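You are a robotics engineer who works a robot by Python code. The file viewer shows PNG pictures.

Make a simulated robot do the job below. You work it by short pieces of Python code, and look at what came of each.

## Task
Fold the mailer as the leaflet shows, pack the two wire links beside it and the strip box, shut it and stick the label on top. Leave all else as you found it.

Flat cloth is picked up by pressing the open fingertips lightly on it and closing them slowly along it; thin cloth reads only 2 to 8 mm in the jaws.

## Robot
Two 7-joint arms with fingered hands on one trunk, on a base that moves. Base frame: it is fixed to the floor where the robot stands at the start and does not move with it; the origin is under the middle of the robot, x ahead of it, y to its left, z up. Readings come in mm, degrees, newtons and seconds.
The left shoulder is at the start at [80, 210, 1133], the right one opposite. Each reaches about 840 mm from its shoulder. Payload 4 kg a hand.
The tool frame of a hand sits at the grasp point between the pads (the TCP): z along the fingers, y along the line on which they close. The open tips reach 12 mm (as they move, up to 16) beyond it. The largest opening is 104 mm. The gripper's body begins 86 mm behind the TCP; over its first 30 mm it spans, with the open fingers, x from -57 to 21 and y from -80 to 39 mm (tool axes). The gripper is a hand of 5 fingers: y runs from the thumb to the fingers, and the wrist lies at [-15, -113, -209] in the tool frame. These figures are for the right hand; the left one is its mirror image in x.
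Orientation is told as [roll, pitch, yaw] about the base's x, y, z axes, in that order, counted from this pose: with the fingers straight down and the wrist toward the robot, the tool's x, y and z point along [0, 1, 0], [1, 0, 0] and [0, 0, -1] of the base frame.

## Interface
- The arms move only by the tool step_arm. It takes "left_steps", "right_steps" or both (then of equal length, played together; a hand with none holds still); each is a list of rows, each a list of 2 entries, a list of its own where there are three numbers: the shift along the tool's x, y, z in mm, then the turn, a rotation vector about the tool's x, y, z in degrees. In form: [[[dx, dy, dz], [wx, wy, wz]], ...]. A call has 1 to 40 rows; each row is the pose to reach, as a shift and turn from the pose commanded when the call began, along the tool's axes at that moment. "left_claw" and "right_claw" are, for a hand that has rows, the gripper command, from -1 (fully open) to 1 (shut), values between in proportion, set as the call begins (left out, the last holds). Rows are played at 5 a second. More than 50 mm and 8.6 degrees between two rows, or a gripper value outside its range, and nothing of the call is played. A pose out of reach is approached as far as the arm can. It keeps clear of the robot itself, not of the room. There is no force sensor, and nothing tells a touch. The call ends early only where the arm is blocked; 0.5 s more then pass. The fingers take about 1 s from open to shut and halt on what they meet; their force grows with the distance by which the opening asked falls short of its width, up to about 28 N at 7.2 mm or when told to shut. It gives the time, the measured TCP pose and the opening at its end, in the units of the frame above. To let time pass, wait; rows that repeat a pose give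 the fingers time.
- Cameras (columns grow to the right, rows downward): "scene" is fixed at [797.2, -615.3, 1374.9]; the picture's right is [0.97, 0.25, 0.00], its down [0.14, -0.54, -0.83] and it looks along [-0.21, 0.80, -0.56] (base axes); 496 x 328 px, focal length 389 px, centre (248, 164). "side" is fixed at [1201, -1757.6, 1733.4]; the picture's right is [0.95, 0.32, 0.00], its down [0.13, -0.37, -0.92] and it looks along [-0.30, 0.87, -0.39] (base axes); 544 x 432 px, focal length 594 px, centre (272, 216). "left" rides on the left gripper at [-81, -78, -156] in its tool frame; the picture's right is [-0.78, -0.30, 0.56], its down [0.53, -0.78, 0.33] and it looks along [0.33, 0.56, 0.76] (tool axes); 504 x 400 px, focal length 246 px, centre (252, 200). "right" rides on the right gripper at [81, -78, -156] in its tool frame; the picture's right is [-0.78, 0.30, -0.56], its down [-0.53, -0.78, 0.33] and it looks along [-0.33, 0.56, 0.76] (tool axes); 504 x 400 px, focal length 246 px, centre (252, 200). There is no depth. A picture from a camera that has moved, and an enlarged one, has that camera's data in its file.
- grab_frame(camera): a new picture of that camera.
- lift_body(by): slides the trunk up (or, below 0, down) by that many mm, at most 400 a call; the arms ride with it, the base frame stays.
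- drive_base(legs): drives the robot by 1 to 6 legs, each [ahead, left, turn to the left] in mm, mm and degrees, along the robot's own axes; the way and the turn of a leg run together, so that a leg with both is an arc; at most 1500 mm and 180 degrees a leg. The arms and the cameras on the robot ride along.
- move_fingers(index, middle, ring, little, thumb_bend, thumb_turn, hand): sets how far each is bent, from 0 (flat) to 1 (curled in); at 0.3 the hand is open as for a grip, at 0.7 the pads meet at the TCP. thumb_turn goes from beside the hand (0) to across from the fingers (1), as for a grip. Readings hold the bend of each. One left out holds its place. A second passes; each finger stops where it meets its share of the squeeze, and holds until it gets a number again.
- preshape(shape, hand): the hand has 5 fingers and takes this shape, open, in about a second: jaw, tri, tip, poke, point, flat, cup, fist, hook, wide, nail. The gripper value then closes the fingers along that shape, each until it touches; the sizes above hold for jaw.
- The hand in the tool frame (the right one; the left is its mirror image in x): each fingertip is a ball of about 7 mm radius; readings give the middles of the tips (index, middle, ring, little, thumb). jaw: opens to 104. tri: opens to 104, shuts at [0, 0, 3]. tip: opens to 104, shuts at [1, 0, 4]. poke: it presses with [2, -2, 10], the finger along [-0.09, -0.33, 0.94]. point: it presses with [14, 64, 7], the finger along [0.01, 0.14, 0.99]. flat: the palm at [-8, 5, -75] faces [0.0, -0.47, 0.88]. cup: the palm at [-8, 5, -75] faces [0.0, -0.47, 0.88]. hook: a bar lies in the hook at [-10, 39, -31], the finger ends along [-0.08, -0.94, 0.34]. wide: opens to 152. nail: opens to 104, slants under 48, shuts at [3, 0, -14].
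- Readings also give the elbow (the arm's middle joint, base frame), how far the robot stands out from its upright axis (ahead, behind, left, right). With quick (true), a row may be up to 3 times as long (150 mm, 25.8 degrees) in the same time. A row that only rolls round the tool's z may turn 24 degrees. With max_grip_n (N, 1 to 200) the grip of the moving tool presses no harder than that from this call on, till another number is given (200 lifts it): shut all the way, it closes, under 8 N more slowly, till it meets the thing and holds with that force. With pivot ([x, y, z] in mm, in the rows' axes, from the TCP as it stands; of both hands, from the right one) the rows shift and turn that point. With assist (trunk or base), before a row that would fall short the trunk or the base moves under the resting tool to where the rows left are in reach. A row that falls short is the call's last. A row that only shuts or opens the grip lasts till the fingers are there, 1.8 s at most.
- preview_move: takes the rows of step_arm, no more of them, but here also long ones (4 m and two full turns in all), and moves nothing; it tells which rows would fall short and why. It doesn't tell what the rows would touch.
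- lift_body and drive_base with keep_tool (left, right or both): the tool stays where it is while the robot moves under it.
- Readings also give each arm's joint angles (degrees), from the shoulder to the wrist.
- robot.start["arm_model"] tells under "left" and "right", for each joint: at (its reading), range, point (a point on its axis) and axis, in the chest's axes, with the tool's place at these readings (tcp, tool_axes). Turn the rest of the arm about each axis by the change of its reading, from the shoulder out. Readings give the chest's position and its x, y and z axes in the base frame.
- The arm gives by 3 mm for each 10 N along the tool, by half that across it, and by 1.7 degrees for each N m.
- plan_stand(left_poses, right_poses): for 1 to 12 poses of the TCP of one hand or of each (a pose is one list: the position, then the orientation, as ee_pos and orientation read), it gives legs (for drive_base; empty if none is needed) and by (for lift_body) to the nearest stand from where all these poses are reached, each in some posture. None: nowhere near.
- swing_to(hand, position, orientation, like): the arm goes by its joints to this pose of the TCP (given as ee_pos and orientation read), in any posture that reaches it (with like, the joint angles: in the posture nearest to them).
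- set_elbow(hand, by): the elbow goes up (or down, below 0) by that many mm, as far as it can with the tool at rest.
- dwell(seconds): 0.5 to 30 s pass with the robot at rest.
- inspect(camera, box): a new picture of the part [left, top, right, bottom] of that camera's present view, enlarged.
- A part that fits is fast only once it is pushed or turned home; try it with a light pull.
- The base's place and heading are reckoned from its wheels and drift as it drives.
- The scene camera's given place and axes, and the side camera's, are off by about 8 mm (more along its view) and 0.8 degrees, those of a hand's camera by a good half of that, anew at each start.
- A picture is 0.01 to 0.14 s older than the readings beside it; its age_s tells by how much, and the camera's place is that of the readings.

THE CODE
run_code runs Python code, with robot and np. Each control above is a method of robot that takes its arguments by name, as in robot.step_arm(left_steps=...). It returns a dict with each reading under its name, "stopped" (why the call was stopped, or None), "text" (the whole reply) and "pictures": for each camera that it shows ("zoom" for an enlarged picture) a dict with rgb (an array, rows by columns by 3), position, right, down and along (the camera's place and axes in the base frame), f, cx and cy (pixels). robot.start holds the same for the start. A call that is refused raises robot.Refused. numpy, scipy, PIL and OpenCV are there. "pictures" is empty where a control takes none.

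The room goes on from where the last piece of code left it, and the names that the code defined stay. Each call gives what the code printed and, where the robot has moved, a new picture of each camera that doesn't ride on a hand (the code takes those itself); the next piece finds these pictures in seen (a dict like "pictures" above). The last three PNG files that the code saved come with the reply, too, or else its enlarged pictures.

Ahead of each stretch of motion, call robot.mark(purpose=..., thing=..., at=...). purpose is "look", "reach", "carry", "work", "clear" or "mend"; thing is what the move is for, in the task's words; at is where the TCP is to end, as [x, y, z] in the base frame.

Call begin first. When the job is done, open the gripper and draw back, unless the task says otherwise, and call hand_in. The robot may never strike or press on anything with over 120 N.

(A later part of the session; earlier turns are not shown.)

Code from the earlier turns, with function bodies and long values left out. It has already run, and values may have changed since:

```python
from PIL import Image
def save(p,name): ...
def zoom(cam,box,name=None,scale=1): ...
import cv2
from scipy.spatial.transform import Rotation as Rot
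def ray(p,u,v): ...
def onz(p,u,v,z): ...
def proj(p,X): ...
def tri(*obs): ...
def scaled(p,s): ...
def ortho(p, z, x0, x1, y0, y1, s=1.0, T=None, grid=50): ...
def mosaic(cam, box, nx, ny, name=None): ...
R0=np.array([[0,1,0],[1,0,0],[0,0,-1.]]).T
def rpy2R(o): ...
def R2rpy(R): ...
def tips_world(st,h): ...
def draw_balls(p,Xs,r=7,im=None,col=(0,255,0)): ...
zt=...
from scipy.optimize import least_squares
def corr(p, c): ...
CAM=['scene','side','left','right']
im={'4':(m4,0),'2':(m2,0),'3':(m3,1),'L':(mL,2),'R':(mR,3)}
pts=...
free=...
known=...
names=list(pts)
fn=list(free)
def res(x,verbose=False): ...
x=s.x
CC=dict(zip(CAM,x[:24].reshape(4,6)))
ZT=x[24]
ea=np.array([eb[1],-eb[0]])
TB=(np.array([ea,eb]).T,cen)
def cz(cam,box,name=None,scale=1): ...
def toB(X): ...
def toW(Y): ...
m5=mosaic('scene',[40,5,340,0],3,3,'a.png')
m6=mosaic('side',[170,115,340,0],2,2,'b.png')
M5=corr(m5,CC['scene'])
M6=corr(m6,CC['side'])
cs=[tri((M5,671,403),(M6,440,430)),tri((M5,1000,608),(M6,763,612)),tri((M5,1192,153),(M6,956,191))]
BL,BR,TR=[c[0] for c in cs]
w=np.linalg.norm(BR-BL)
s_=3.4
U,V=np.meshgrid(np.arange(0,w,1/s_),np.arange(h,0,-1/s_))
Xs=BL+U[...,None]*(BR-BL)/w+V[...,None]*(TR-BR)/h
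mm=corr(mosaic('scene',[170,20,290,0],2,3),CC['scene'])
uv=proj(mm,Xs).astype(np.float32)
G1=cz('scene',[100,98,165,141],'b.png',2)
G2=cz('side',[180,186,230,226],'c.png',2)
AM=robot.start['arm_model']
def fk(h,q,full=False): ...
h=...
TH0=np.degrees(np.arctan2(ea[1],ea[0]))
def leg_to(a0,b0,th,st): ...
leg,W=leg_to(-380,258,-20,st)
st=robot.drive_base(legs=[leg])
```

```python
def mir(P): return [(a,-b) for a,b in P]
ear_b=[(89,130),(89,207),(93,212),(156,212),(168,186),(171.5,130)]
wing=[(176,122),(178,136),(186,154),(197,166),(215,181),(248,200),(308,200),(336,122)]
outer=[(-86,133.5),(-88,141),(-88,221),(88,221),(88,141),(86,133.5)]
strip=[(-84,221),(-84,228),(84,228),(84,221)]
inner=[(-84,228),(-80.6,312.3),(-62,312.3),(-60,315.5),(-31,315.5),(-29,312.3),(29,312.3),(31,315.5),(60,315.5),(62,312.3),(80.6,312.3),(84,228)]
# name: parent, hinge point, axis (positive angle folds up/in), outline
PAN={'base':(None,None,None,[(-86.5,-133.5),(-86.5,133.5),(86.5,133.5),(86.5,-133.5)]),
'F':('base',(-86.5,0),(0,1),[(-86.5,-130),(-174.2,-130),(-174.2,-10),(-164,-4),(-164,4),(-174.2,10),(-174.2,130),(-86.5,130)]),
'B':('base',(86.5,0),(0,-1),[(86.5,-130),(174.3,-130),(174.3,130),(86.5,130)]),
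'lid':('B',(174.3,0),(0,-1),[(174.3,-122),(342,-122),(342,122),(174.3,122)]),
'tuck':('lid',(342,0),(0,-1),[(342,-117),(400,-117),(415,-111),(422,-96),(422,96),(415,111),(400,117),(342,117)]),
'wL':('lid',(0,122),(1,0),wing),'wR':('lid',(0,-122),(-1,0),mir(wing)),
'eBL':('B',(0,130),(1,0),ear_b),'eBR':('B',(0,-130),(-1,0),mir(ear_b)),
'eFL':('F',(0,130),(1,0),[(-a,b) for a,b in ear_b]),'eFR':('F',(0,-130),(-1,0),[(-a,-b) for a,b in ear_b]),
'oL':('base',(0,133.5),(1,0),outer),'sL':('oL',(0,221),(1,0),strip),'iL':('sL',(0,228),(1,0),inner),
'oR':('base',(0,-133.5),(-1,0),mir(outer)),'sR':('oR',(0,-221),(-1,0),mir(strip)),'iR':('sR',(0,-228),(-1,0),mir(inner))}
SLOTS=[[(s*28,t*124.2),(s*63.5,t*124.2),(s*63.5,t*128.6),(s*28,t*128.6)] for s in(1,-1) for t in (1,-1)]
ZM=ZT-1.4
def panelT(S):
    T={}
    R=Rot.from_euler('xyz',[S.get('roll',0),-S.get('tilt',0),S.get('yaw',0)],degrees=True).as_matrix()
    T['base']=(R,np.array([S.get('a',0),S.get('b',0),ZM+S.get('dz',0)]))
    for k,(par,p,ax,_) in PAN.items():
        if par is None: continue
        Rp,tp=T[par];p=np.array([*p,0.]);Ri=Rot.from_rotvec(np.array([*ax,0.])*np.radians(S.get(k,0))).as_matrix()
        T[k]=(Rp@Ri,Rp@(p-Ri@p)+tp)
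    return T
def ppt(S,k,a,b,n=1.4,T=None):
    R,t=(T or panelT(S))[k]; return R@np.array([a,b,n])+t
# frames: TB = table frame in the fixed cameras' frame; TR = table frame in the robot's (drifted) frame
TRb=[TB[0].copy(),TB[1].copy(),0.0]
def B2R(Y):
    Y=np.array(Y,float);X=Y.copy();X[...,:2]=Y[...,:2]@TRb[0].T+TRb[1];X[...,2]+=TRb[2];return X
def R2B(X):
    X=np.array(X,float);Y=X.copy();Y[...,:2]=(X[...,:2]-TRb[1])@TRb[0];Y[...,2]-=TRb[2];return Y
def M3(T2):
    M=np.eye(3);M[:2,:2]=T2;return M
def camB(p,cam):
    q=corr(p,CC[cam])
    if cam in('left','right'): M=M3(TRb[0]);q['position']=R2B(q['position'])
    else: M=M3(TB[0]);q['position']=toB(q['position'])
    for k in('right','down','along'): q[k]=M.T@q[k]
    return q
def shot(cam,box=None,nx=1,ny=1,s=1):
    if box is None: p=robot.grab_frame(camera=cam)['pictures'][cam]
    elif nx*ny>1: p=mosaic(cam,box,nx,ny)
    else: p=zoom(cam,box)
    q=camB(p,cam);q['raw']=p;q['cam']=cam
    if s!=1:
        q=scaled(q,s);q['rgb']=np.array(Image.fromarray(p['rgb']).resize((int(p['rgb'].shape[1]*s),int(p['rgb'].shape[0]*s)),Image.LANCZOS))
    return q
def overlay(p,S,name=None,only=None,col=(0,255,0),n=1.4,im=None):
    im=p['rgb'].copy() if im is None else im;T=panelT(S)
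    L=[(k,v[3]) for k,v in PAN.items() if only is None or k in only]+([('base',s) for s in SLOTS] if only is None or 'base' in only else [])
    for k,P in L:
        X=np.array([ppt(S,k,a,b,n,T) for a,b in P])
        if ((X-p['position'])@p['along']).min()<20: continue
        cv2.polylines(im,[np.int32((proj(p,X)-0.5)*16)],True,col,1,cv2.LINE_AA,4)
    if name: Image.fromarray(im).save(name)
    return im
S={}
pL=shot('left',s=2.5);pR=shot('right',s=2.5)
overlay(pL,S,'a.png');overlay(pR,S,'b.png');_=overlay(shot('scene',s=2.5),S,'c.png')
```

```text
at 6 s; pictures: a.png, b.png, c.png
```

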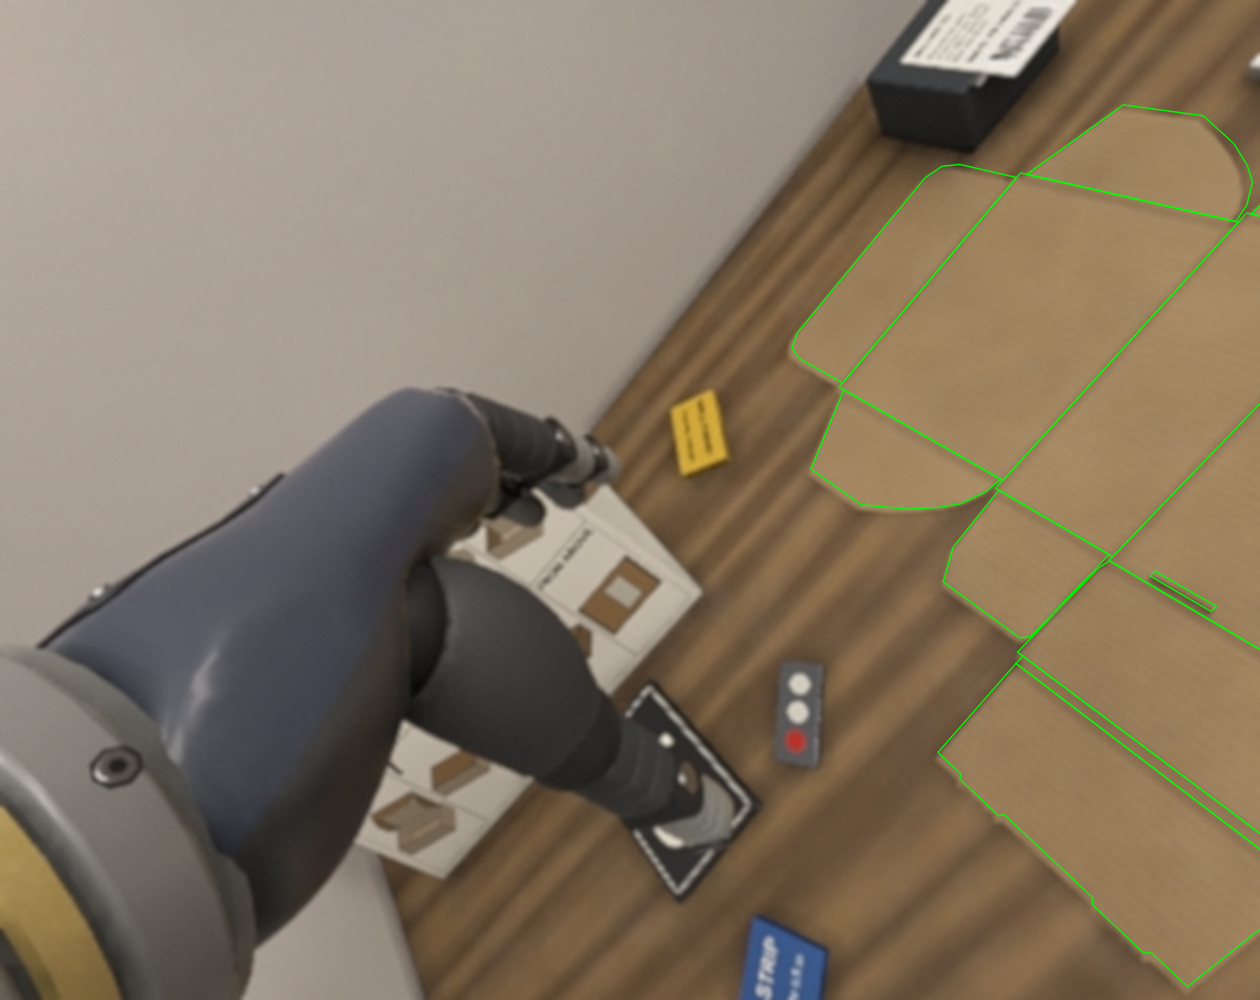

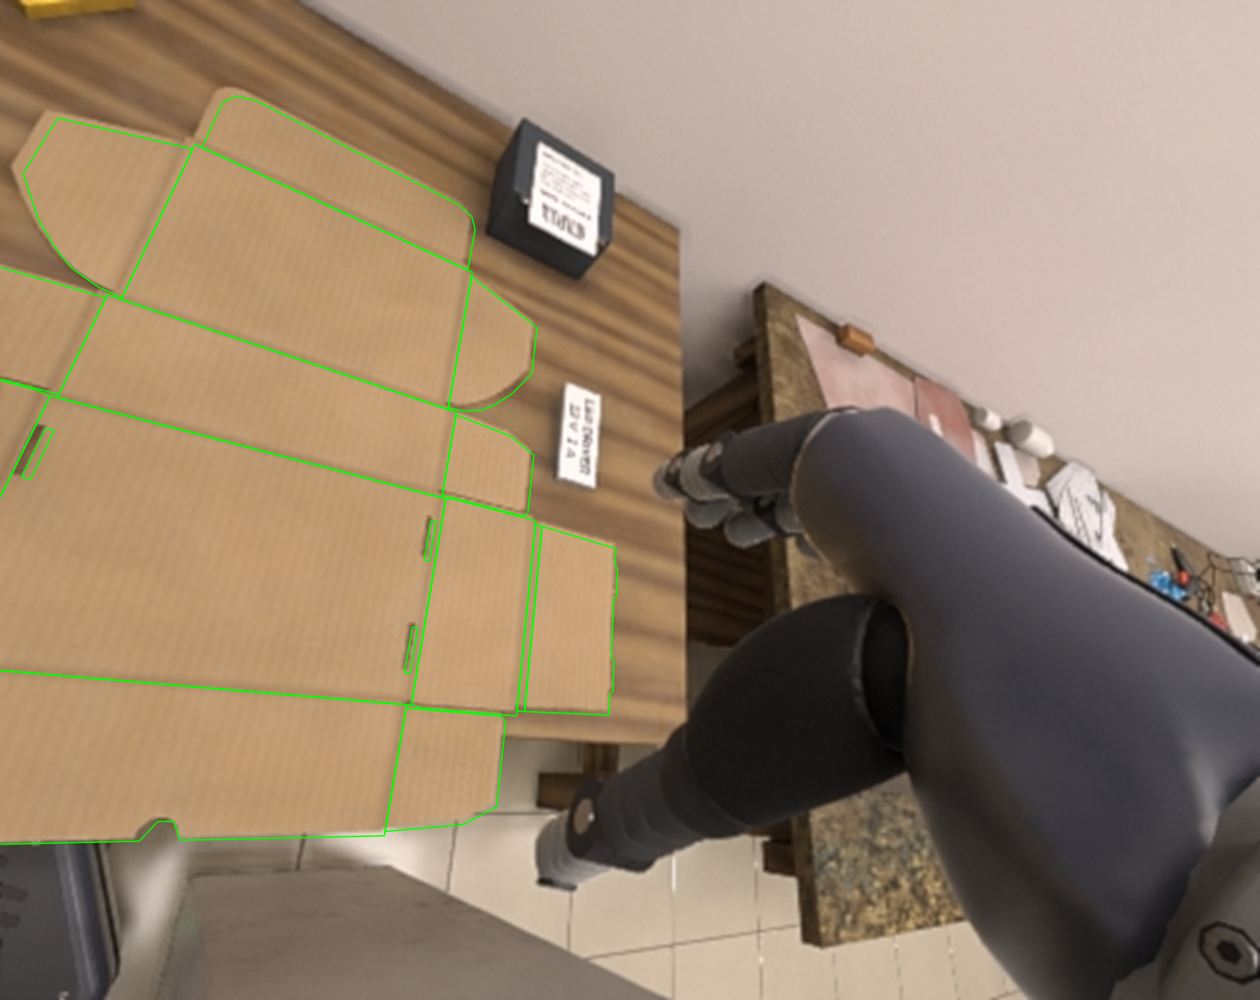

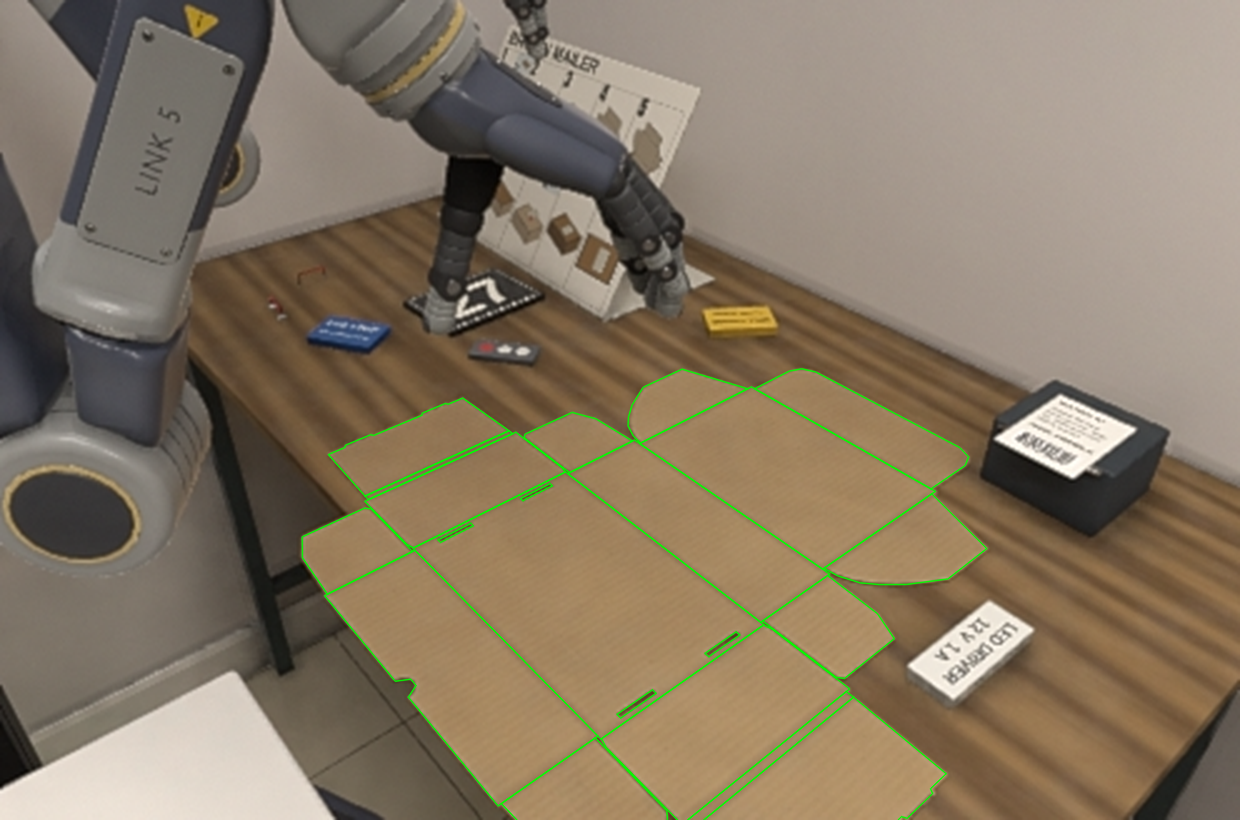

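```python
nL=shot('left',[280,20,504,0],2,4);nR=shot('right',[0,20,260,0],2,3)
Image.fromarray(nL['rgb']).save('a.png');Image.fromarray(nR['rgb']).save('b.png')
zz=shot('scene',[155,80,295,150],s=2)
_=draw_balls(zz,R2B(tips_world(st,'right')));Image.fromarray(_).save('c.png')
```

```text
at 6 s; pictures: a.png, b.png, c.png
```

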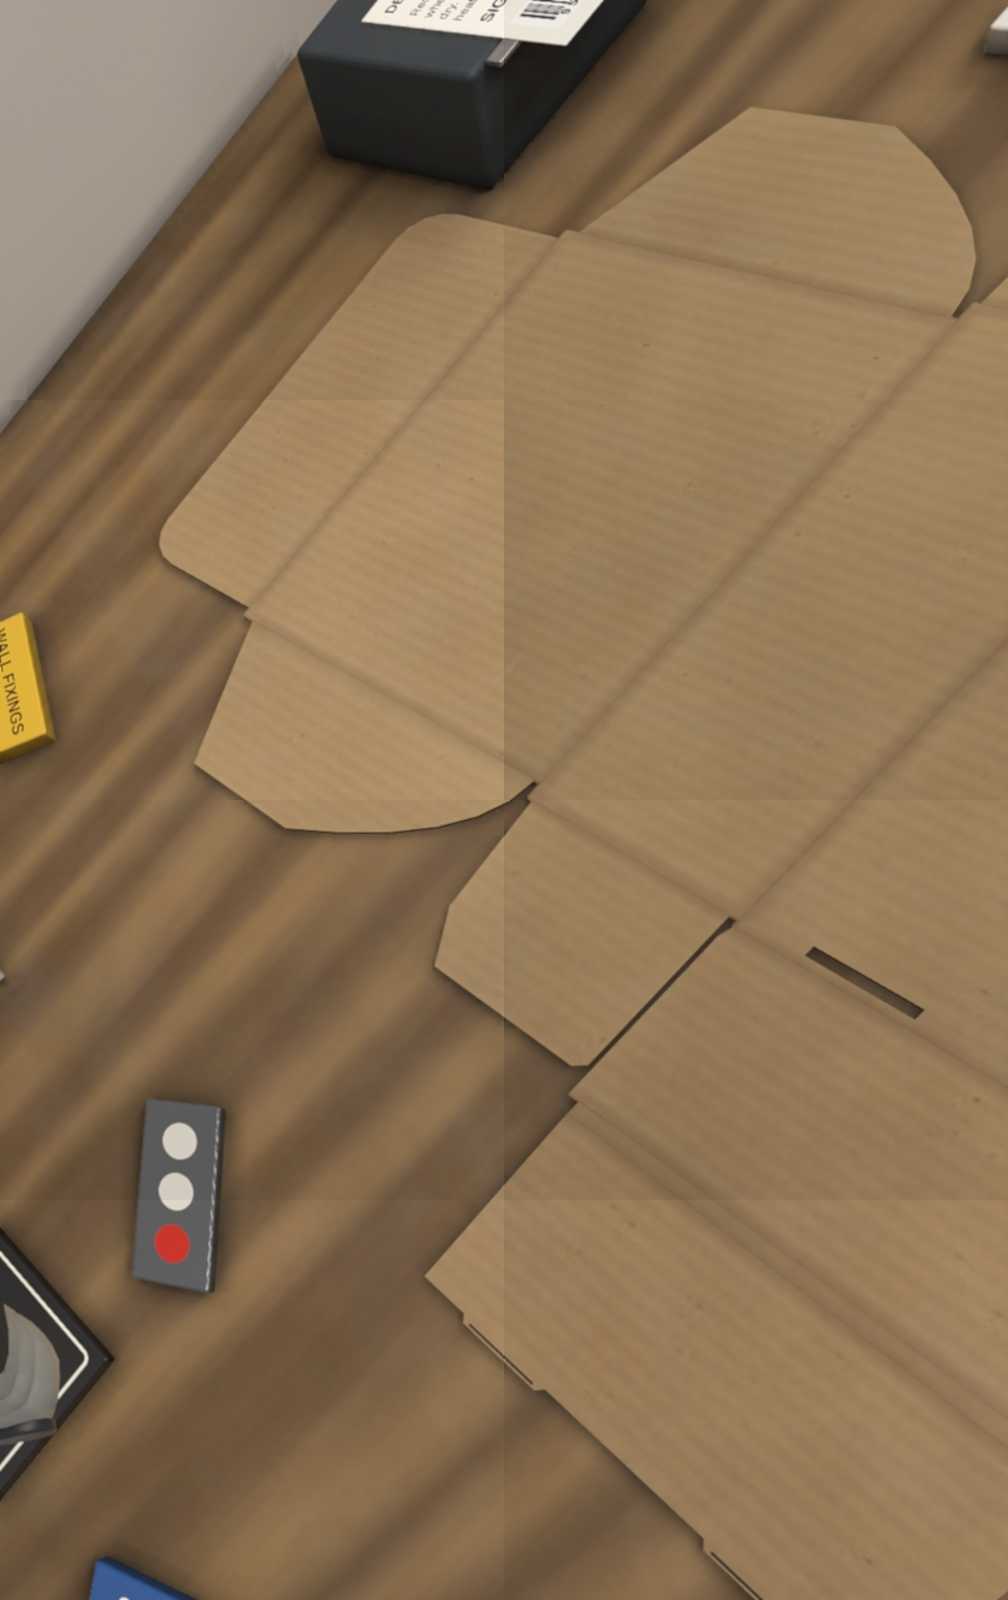

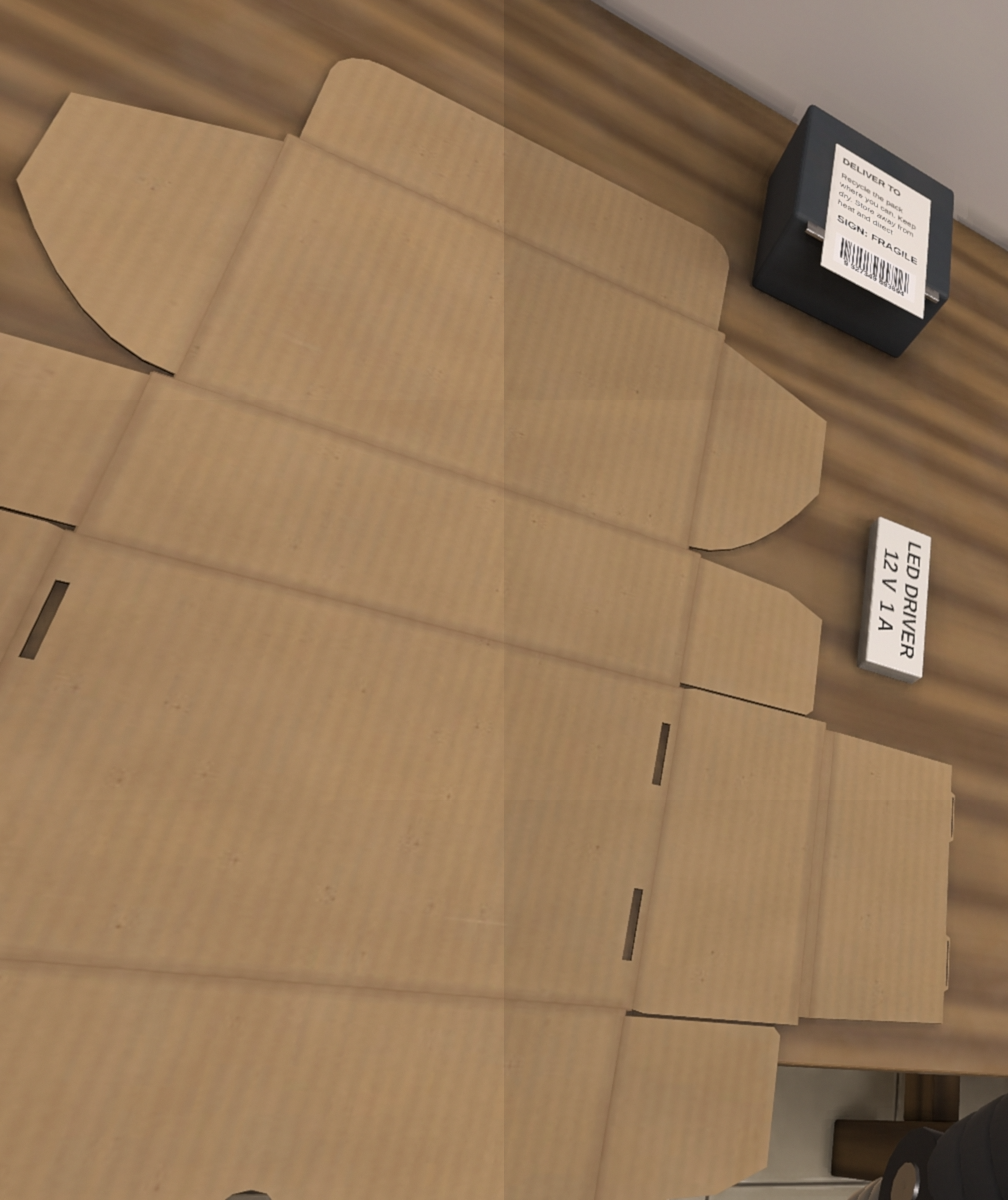

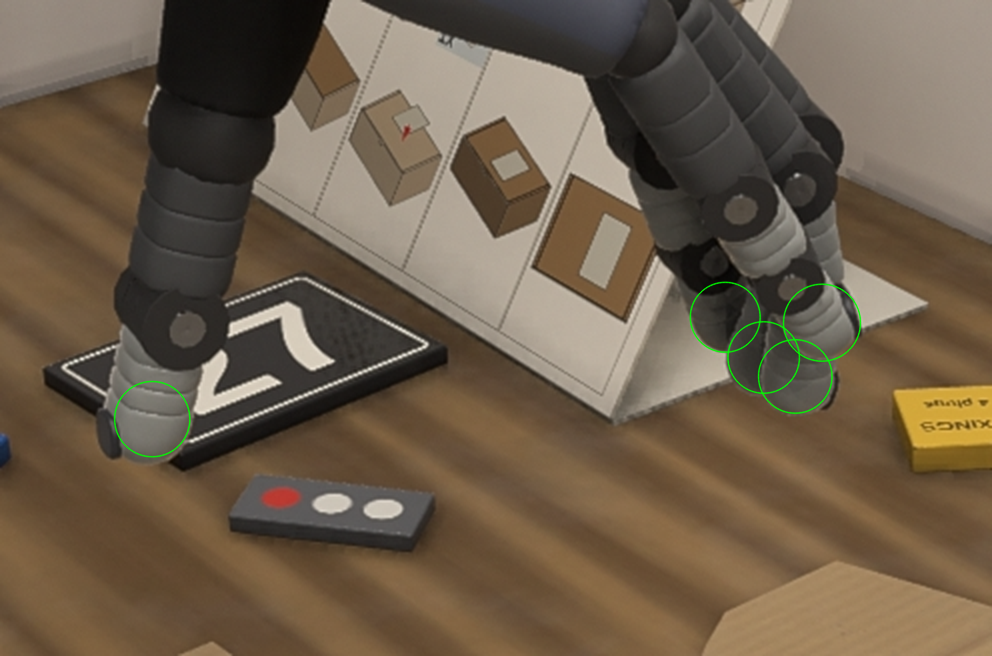

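```python
st1=st
for k,d in {'LB_b':{'l':(810,951),'r':(62,582)},'LB_f':{'l':(920,1014),'r':(27,658)},'RB_b':{'r':(666,724)},'RB_f':{'r':(656,785)},'RF_b':{'r':(638.5,889)},'RF_f':{'r':(627,960)},
 'Lin_b':{'l':(425,1276)},'Rin_b':{'r':(951,765)},'Rin_f':{'r':(942,1023)},'RW_far':{'l':(751,107),'r':(826,422)},'RW_near':{'l':(896,126),'r':(819,493)},
 'LW_near':{'l':(285,827),'r':(17,180)},'LW_far':{'l':(195,762),'r':(71,93)},'LEar':{'l':(434,965)}}.items(): pts[k].update(d)
free['lab_fl'].update({'l':(567,45),'r':(821,264)});free['lab_fr']['r']=(923,318);free['lab_br']['r']=(931,200);free['lab_bl'].update({'l':(363,21),'r':(835,144)})
im['l']=(nL['raw'],2);im['r']=(nR['raw'],3)
piv=np.array([182,-198,0.])
def drift(d,X):  # robot frame -> fixed frame
    return (np.array(X)-piv)@Rot.from_euler('z',d[2],degrees=True).as_matrix().T+piv+[d[0],d[1],0]
tr1=tips_world(st1,'right')
known2=[(zz['raw'],0,tr1[4],150/2,423/2),(zz['raw'],0,tr1[3],818/2,322/2),(zz['raw'],0,tr1[2],795/2,377/2)]
def res2(xx):
    x=xx[:-27];d=xx[-3:];E=xx[-27:-3].reshape(4,6)
    C=x[:24].reshape(4,6);z=x[24];XY=x[25:25+2*len(names)].reshape(-1,2);FX=x[25+2*len(names):].reshape(-1,3)
    cams={i:corr(p,C[c]) for i,(p,c) in im.items()}
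    for i,e in zip('LRlr',E): cams[i]=corr(cams[i],e)
    Rd=Rot.from_euler('z',d[2],degrees=True).as_matrix()
    for i in 'lr':
        q=cams[i];q['position']=drift(d,q['position'])
        for k in('right','down','along'):q[k]=Rd@q[k]
    r=[]
    for k,xy in zip(names,XY):
        for i,uv in pts[k].items(): r+=list((proj(cams[i],[*xy,z])-uv)/1.2)
    for k,X in zip(fn,FX):
        for i,uv in free[k].items(): r+=list((proj(cams[i],X)-uv)/1.2)
    for p,c,X,u,v in known+[(p,c,drift(d,X),u,v) for p,c,X,u,v in known2]:
        q=corr(p,C[c]);dd=(X-q['position'])@q['along']
        r+=list((proj(q,X)-[u,v])*dd/q['f']/1.0)
    for c in range(4):
        s=1 if c<2 else 0.55
        r+=list(C[c,:3]/(0.6*s))+list(C[c,3:]/(np.array([6,6,10])*s))
        r+=list(E[c,:3]/0.1)+list(E[c,3:]/0.6)
    return np.array(r)
s=least_squares(res2,np.r_[x,np.zeros(27)],loss='soft_l1');xx=s.x;x2=xx[:-27]
print(np.round(x2[:24].reshape(4,6),2).tolist(),x2[24],np.round(xx[-3:],2).tolist());print(np.sqrt(np.mean(s.fun**2)),np.abs(s.fun).max());print(np.round(xx[-27:-3].reshape(4,6),2).tolist())
XY=dict(zip(names,x2[25:25+2*len(names)].reshape(-1,2)));FX=dict(zip(fn,x2[25+2*len(names):].reshape(-1,3)))
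cen=np.mean([XY[k] for k in names[:8]],0)
eb=np.mean([XY[k] for k in names[:4]],0)-np.mean([XY[k] for k in names[4:8]],0);eb/=np.linalg.norm(eb);ea=np.array([eb[1],-eb[0]])
print(cen,np.degrees(np.arctan2(ea[1],ea[0])))
for k in names: print(k,(XY[k]-cen)@np.array([ea,eb]).T,end='; ')
for k in fn: print(k,(FX[k][:2]-cen)@np.array([ea,eb]).T,FX[k][2])
```

```text
[[-0.12, 0.5, 0.29, -2.38, 1.89, -6.96], [-0.34, -0.11, -0.17, -3.38, 0.46, -2.36], [-0.07, 0.29, 0.25, 0.68, -1.24, -0.17], [-0.07, 0.35, -0.82, -5.77, -6.69, 6.01]] 782.8973659826761 [0.46, 1.34, -0.44]
0.5752438803145696 2.481225478116743
[[-0.0, 0.02, 0.05, -0.0, -0.1, -0.21], [0.06, -0.0, 0.01, -0.17, -0.34, -0.52], [0.01, 0.0, -0.03, 0.07, -0.05, 0.14], [-0.08, -0.0, -0.03, -0.24, 0.28, 0.41]]
[618.7 -40.1] 53.9998276663375
LB_f [ 28.2 126.3]; LB_b [ 63.4 126.5]; LF_f [-63.6 126.4]; LF_b [-28.  126.4]; RB_f [  28.  -126.4]; RB_b [  63.5 -126.4]; RF_f [ -63.4 -126.4]; RF_b [ -28.1 -126.5]; Lin_b [ 80.6 313.1]; Lin_f [-81.2 311.7]; Rin_b [  80.3 -313.3]; Rin_f [ -80.4 -312.6]; FW_l [-174.   130.3]; FW_r [-173.7 -130. ]; RW_far [ 308.3 -200.4]; RW_near [ 248.5 -201. ]; LW_near [248.2 200. ]; LW_far [308.3 199.8]; LEar [155.9 211.7]; lab_fl [ 363.1 -155.8] 854.9644821027139
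lab_fr [ 363.1 -232. ] 855.2799196130065
lab_br [ 475.4 -232.3] 855.7862823210385
lab_bl [ 475.8 -156.2] 855.2306184393025
at 6 s; pictures: none, as the robot has not moved
```

```python
CC=dict(zip(CAM,x2[:24].reshape(4,6)));ZT=x2[24];ZM=ZT-1.45
TB=(np.array([ea,eb]).T,cen)
def set_drift(d):
    Rd=Rot.from_euler('z',d[2],degrees=True).as_matrix()[:2,:2]
    TRb[0]=Rd.T@TB[0];TRb[1]=Rd.T@(TB[1]-piv[:2]-d[:2])+piv[:2]
set_drift(xx[-3:])
s0=robot.start;Rl=rpy2R(s0['left_orientation']);Pl=np.array(s0['left_ee_pos'])
def on_tool_x(p,u,v,xv,P=Pl,R=Rl):
    o,d=ray(p,u,v);o=R.T@(o-P);d=R.T@d;return o+d*(xv-o[0])/d[0]
a_=corr(zt[0],CC['scene']);b_=corr(zt[2],CC['side'])
for n,p1,p2,xv in [('MCP',(420,112),(412,176),-10),('PIP',(476,282),(451,334),-15),('DIP',(512,368),(483,415),-13),('mPIP',(568,240),(539,303),2),('tIP',(124,292),(134,342),-9),('tMCP',(165,185),(180,238),0),('tbase',(185,25),(210,100),0)]:
    print(n,on_tool_x(a_,p1[0]/1.5,p1[1]/1.5,xv),on_tool_x(b_,p2[0]/1.5,p2[1]/1.5,xv))
robot.mark(purpose='reach',thing='mailer',at=[float(v) for v in B2R([70,420,850])])
st=robot.preshape(shape='flat',hand='left');print(st['text'])
zf=shot('side',[195,55,300,155],s=2);Image.fromarray(zf['rgb']).save('a.png')
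Image.fromarray(shot('left',s=2)['rgb']).save('b.png')
```

```text
MCP [-10.   30.4 -77.3] [-10.   30.  -78.1]
PIP [-15.   44.3 -35.4] [-15.   43.2 -35.1]
DIP [-13.   52.  -11.5] [-13.   52.  -11.5]
mPIP [  2.   63.2 -41.3] [  2.   63.1 -40.8]
tIP [ -9.  -53.9 -18. ] [ -9.  -53.7 -18.2]
tMCP [ -0.  -43.5 -45.1] [  0.  -42.9 -47.6]
tbase [  0.  -33.8 -89.3] [  0.  -33.4 -89.6]
clock: 6.9
left_ee_pos: [441.2, 240.8, 1148.1]
left_orientation: [0.0, 0.1, 34.4]
left_finger_gap: 0.0
left_shape: flat
left_bend: [0.01, 0.04, 0.06, 0.03, 0.32, 0.09]
left_fingertips: [[-12.1, 95.0, -23.3], [11.3, 101.2, -14.8], [31.8, 90.7, -17.2], [52.9, 73.2, -33.6], [-47.2, 53.0, -46.5]]
left_joint angles: [2.8, 29.7, 1.4, 119.6, 2.0, -112.3, -2.8]
left_elbow: [230.6, 104.2, 1092.8]
right_ee_pos: [646.3, -174.0, 1131.5]
right_orientation: [0.0, 0.1, 34.3]
right_finger_gap: 104.0
right_shape: jaw
right_bend: [0.3, 0.3, 0.3, 0.3, 0.3, 0.97]
right_fingertips: [[5.3, 57.8, 3.2], [-11.4, 59.3, 4.3], [-27.5, 59.1, 0.4], [-43.7, 56.9, -19.1], [0.0, -58.9, 1.4]]
right_joint angles: [12.7, 18.6, 1.2, 132.0, 8.7, -114.2, -7.8]
right_elbow: [435.3, -294.2, 1069.5]
trunk travel left (down, up): [-736.0, 104.0]
robot x, y, heading: [181.9, -198.0, 34.4]
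stands out: [574.0, 270.0, 278.0, 307.0]
chest position: [183.5, -194.5, 1359.7]
chest axes: [[0.8258, 0.5639, -0.002], [-0.5639, 0.8258, 0.0], [0.0017, 0.0011, 1.0]]
at 7 s; pictures: scene, side, a.png, b.png
```

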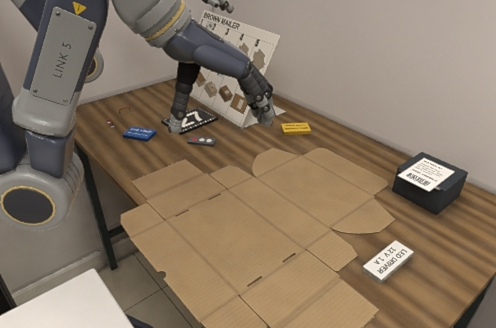

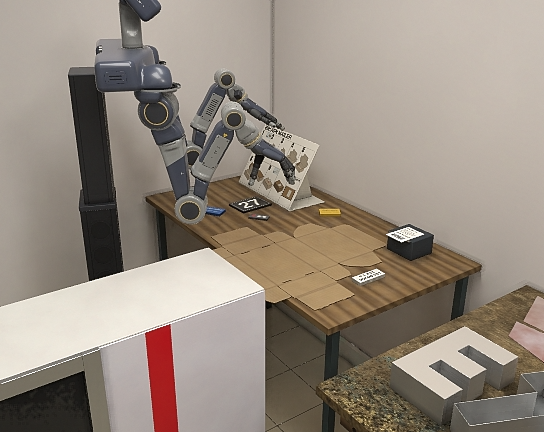

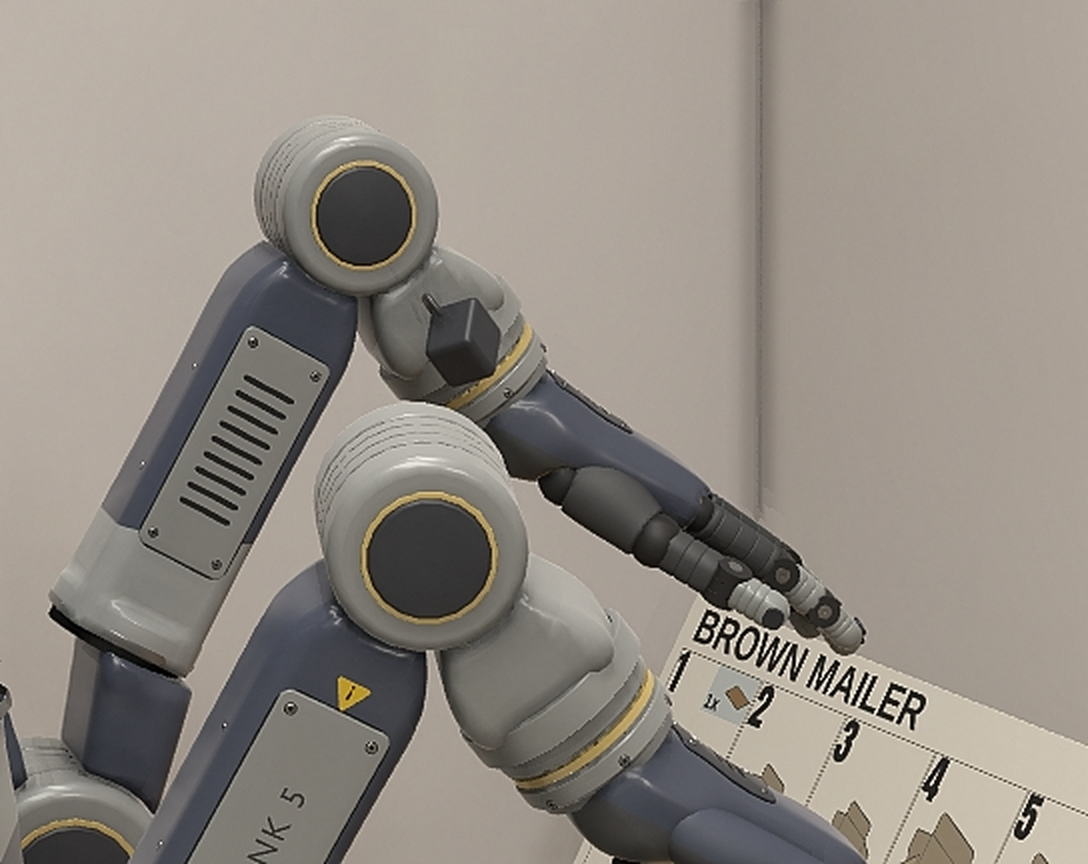

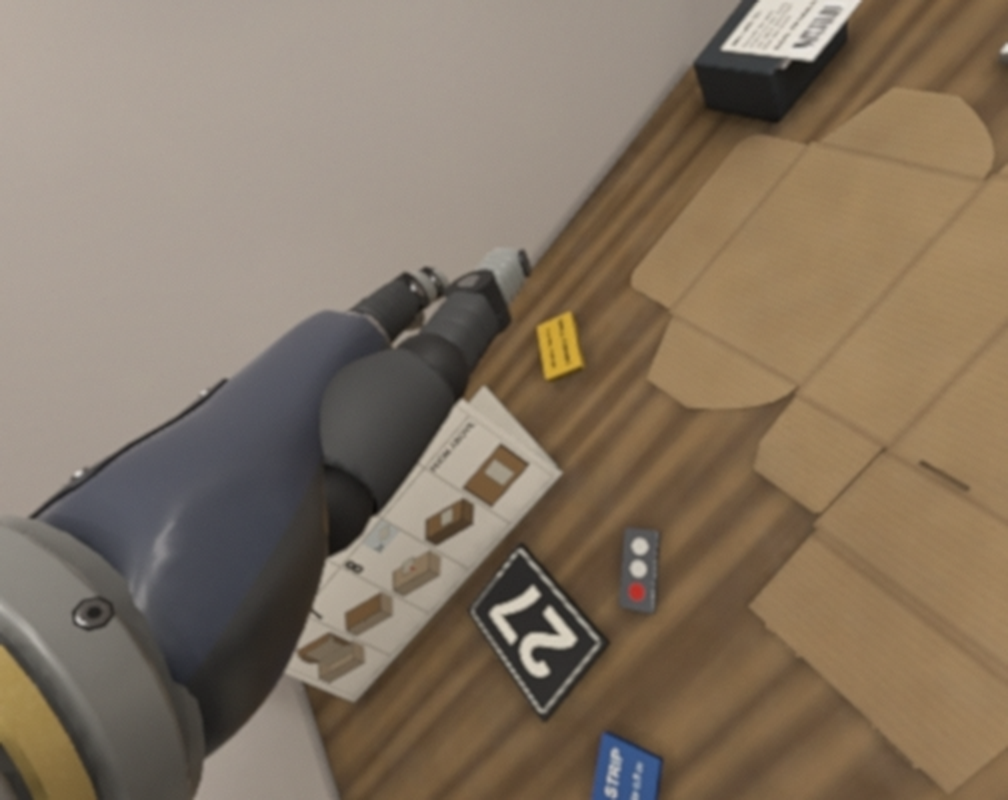

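```python
from scipy.spatial.transform import Slerp
from scipy.interpolate import PchipInterpolator
from matplotlib.path import Path as MPath
```

```text
Traceback (most recent call last):
  File "code24", line 4, in <module>
    from matplotlib.path import Path as MPath
ModuleNotFoundError: No module named 'matplotlib'
at 7 s; pictures: none, as the robot has not moved
```

```python
from scipy.spatial.transform import Slerp
from scipy.interpolate import PchipInterpolator
def rv(ax,deg): ax=np.array(ax,float);return Rot.from_rotvec(ax/np.linalg.norm(ax)*np.radians(deg)).as_matrix()
def ori(yaw,pitch=0,roll=0):  # table frame; pitch>0: fingers tilt forward/up; roll about the forward axis
    return rv([0,0,1],yaw)@rv([1,0,0],roll)@rv([0,1,0],-pitch)@R0
def ypr(R):
    e=Rot.from_matrix(R@R0.T).as_euler('ZXY',degrees=True);return np.array([e[0],-e[2],e[1]])
def meas(h,s=None):
    s=s or st;return R2B(s[h+'_ee_pos']),M3(TRb[0]).T@rpy2R(s[h+'_orientation'])
CMD={h:meas(h) for h in('left','right')}
def tp(tip,R,off): return (np.array(tip,float)-R@np.array(off,float),R)
def tipsB(h):
    P,R=meas(h);return P+np.array(st[h+'_fingertips'])@R.T
def ang(R1,R2): return np.degrees(np.linalg.norm(Rot.from_matrix(R1.T@R2).as_rotvec()))
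def path(start,wps,off=(0,0,0),n=None,v=40,w=7.5,ease=True):
    # smooth path of the tool point `off` through waypoints (P,R[,v]); returns the rows' poses
    off=np.array(off,float);W=[start]+[x[:2] for x in wps];X=np.array([p+R@off for p,R in W]);t=[0]
    for i in range(1,len(W)):
        vv=wps[i-1][2] if len(wps[i-1])>2 else v
        t.append(t[-1]+max(np.linalg.norm(X[i]-X[i-1])/vv,np.linalg.norm(W[i][0]-W[i-1][0])/42,ang(W[i-1][1],W[i][1])/w,1e-3))
    t=np.array(t);f=PchipInterpolator(t,X);sl=Slerp(t,Rot.from_matrix([R for p,R in W]))
    N=n or max(1,int(np.ceil(t[-1])))
    while True:
        ts=np.linspace(0,t[-1],N+1)[1:];ts[-1]=t[-1]
        out=[(f(u)-sl(u).as_matrix()@off,sl(u).as_matrix()) for u in ts]
        A=[start]+out
        if n or all(np.linalg.norm(A[i+1][0]-A[i][0])<48 and ang(A[i][1],A[i+1][1])<8.3 for i in range(N)): return out
        N+=1
def rows(h,poses):
    P,R=CMD[h]
    return [[[round(float(v),2) for v in R.T@(p-P)],[round(float(v),3) for v in np.degrees(Rot.from_matrix(R.T@r).as_rotvec())]] for p,r in poses]
def pad(A,n): return list(A)+[A[-1]]*(n-len(A))
def report(hs=('left','right')):
    for h in hs:
        P,R=meas(h);print(h,'P',P,'ypr',ypr(R),'err',P-CMD[h][0],round(ang(R,CMD[h][1]),1),'gap',st[h+'_finger_gap'],'q',np.round(st[h+'_joint angles']).tolist(),'elbow',R2B(st[h+'_elbow']))
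    print('t',st['clock'],'stopped',st['stopped'],'chest z',st['chest position'][2])
def move(L=None,R=None,lc=None,rc=None,quiet=False,**kw):
    global st
    n=max(len(L or []),len(R or []))
    if L: L=pad(L,n)
    if R: R=pad(R,n)
    for i in range(0,n,40):
        a=dict(kw)
        if L: a['left_steps']=rows('left',L[i:i+40])
        if R: a['right_steps']=rows('right',R[i:i+40])
        if i==0 and lc is not None: a['left_claw']=lc
        if i==0 and rc is not None: a['right_claw']=rc
        st=robot.step_arm(**a)
        if st['stopped']:
            print('STOPPED',st['text'])
            for h,A in(('left',L),('right',R)):
                if A: CMD[h]=meas(h)
            return False
        if L: CMD['left']=L[i:i+40][-1]
        if R: CMD['right']=R[i:i+40][-1]
    if not quiet: report([h for h,A in(('left',L),('right',R)) if A])
    return True
def preview(L=None,R=None):
    n=max(len(L or []),len(R or []));k=int(np.ceil(n/40));a={}
    idx=list(range(n-1,-1,-k))[::-1]
    if L: L=pad(L,n);a['left_steps']=rows('left',[L[i] for i in idx])
    if R: R=pad(R,n);a['right_steps']=rows('right',[R[i] for i in idx])
    print(robot.preview_move(**a)['text'])
def mark(purpose,thing,P): robot.mark(purpose=purpose,thing=thing,at=[round(float(v),1) for v in B2R(P)])
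# ---- hand model (left hand; mirrored for the right)
MCP=np.array([[-6,30,-78],[11,33,-80],[28,29,-78],[44,22,-82.]]);FL=np.array([[44.5,25,16],[48,28,17],[44,26,16],[36,21,15.]])
def hand_spheres(h,tips):
    sg=np.array([1 if h=='left' else -1,1,1.]);tips=np.array(tips)*sg;S_=[]
    for i,nm in enumerate(['index','middle','ring','little']):
        d=tips[i]-MCP[i];D=np.hypot(d[1],d[2]);th=np.radians(np.arange(0,120,0.5));l=FL[i]
        ex=l[0]+l[1]*np.cos(th)+l[2]*np.cos(1.7*th);ey=l[1]*np.sin(th)+l[2]*np.sin(1.7*th)
        j=np.argmin(abs(np.hypot(ex,ey)-D));a0=np.arctan2(d[2],d[1])-np.arctan2(ey[j],ex[j])
        J1=MCP[i]+[d[0]*.5,l[0]*np.cos(a0),l[0]*np.sin(a0)];J2=J1+[d[0]*.3,l[1]*np.cos(a0+th[j]),l[1]*np.sin(a0+th[j])]
        for A,B,r0,r1,n in((MCP[i],J1,10,9,5),(J1,J2,9,8,3),(J2,tips[i],8,7,2)):
            for u in np.arange(n)/n: S_.append((nm,A+(B-A)*u,r0+(r1-r0)*u))
        S_.append((nm+'_tip',tips[i],7))
    tb=np.array([0,-34,-92.]) if tips[4][0]>-20 else np.array([-12,-28,-100.])
    d=tips[4]-tb;D=np.linalg.norm(d);bow=np.sqrt(max(0,98**2-D**2))*0.42
    nrm=np.array([0,-d[2],d[1]])/np.hypot(d[1],d[2]) if tips[4][0]>-20 else np.array([-1,0,0.])
    for u,r in zip(np.linspace(0,1,10),[13,17,17,15,12,10,9.5,9,8,7.5]): S_.append(('thumb_tip' if u==1 else 'thumb',tb+d*u+nrm*bow*4*u*(1-u),r))
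    for xx_ in(-4,14,32,44):
        for (y,z,r) in((18,-86,14),(0,-100,17),(-20,-112,20)): S_.append(('palm',np.array([xx_ if y>-10 else 15+(xx_-20)*.7,y,z]),r))
    S_+=[('cuff',np.array([15,-55,-134.]),38),('cuff',np.array([15,-78,-163.]),42),('wrist',np.array([15,-113,-209.]),52),('cam',np.array([-84,-84,-165.]),24)]
    return [s[0] for s in S_],np.array([s[1] for s in S_])*sg,np.array([s[2] for s in S_],float)
def dist_poly(X,P):  # X in the panel's frame
    P=np.array(P,float);A=P;B=np.roll(P,-1,0);q=X[:,None,:2];AB=B-A
    u=np.clip(((q-A)*AB).sum(-1)/(AB*AB).sum(-1),0,1);d=np.linalg.norm(q-(A+u[...,None]*AB),axis=-1).min(1)
    c=((A[:,1]>q[...,1])!=(B[:,1]>q[...,1]))&(q[...,0]<AB[:,0]*(q[...,1]-A[:,1])/(AB[:,1]+1e-12)+A[:,0])
    d[c.sum(1)%2==1]=0;return np.hypot(d,np.maximum(abs(X[:,2])-1.45,0))
OBS={'table':([-110,-412,752],[575,850,780]),'cabinet':([-1200,-365,0],[-293,-60,949]),'driver':([128,-282,780],[250,-235,795]),'disp':([393,-255,780],[505,-132,855]),
'remote':([132,318,780],[210,405,790]),'strip':([3,467,780],[95,567,792]),'plate':([138,435,780],[295,550,792]),'linkA':([2,617,780],[17,658,800]),'linkB':([63,685,780],[105,700,800]),'yellow':([390,190,780],[495,290,795]),'wall':([-900,850,0],[600,900,2000]),'leaflet':([316,345,780],[505,785,1045])}
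def clear(h,poses,Ss,tips=None,thr=8,skip=()):
    nm,C,r=hand_spheres(h,st[h+'_fingertips'] if tips is None else tips);out={}
    if isinstance(Ss,dict): Ss=[Ss]*len(poses)
    for i,((P,R),S_) in enumerate(zip(poses,Ss)):
        X=P+C@R.T;T=panelT(S_);D={k:dist_poly((X-T[k][1])@T[k][0],PAN[k][3])-r for k in PAN}
        for k,(lo,hi) in OBS.items(): D[k]=np.linalg.norm(np.maximum(np.maximum(np.array(lo)-X,X-np.array(hi)),0),axis=1)-r
        for k,d in D.items():
            j=d.argmin()
            if d[j]<thr and k not in skip and (k not in out or d[j]<out[k][0]): out[k]=(round(float(d[j]),1),nm[j],i)
    print(h,'near:',out)
def hands_gap(L,R,tl=None,tr=None):
    n=max(len(L),len(R));a=hand_spheres('left',st['left_fingertips'] if tl is None else tl);b=hand_spheres('right',st['right_fingertips'] if tr is None else tr);best=(1e9,)
    for i,((P,A),(Q,B)) in enumerate(zip(pad(L,n),pad(R,n))):
        d=np.linalg.norm((P+a[1]@A.T)[:,None]-(Q+b[1]@B.T)[None],axis=-1)-a[2][:,None]-b[2][None];j,k=np.unravel_index(d.argmin(),d.shape)
        if d[j,k]<best[0]: best=(round(float(d[j,k]),1),a[0][j],b[0][k],i)
    print('hands',best)
def simik(h,poses,q=None,every=None):
    q=np.array(st[h+'_joint angles'] if q is None else q,float);Cp=np.array(st['chest position']);Cr=np.array(st['chest axes']).T;rg=np.array(AM[h]['range']);out=[]
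    for P,R in poses:
        Pt=Cr.T@(B2R(P)-Cp);Rt=Cr.T@M3(TRb[0])@R
        for it in range(15):
            p,A,pp,ax=fk(h,q,True);e=np.r_[(Pt-p)/200,Rot.from_matrix(Rt@A.T).as_rotvec()]
            if np.linalg.norm(e)<1e-3: break
            J=np.vstack([np.cross(ax,p-pp).T/200,ax.T]);m=np.minimum(q-rg[:,0],rg[:,1]-q);Wi=np.clip(m/15,0.05,1)
            q=np.clip(q+np.degrees(Wi*(J.T@np.linalg.solve((J*Wi)@J.T+1e-4*np.eye(6),e))),rg[:,0],rg[:,1])
        out.append((q.copy(),R2B(Cp+Cr@pp[3]),R2B(Cp+Cr@pp[5]),np.linalg.norm(e)))
    for i in sorted(set(list(range(0,len(out),every or max(1,len(out)//4)))+[len(out)-1])): print(h,i,'q',np.round(out[i][0]).tolist(),'elb',out[i][1],'wr',out[i][2],'e',round(out[i][3],3))
    return out
report()
nm,C,r=hand_spheres('left',st['left_fingertips']);P,R=meas('left');im_=zf['rgb'].copy()
for c,rr in zip(P+C@R.T,r): draw_balls(zf,[c],rr,im_)
nm,C,r=hand_spheres('right',st['right_fingertips']);P,R=meas('right');z_=shot('scene',[90,0,300,140],s=2);im2=z_['rgb'].copy()
for c,rr in zip(P+C@R.T,r): draw_balls(z_,[c],rr,im2)
Image.fromarray(im_).save('a.png');Image.fromarray(im2).save('b.png')
```

```text
left P [ 124.6  305.2 1148.1] ypr [-20.   -0.1   0. ] err [0. 0. 0.] 0.0 gap 0.0 q [3.0, 30.0, 1.0, 120.0, 2.0, -112.0, -3.0] elbow [-109.   397.1 1092.8]
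right P [ -93.5 -102.9 1131.5] ypr [-20.1  -0.1   0. ] err [0. 0. 0.] 0.0 gap 104.0 q [13.0, 19.0, 1.0, 132.0, 9.0, -114.0, -8.0] elbow [-314.    -1.2 1069.5]
t 6.9 stopped None chest z 1359.7
at 7 s; pictures: a.png, b.png
```

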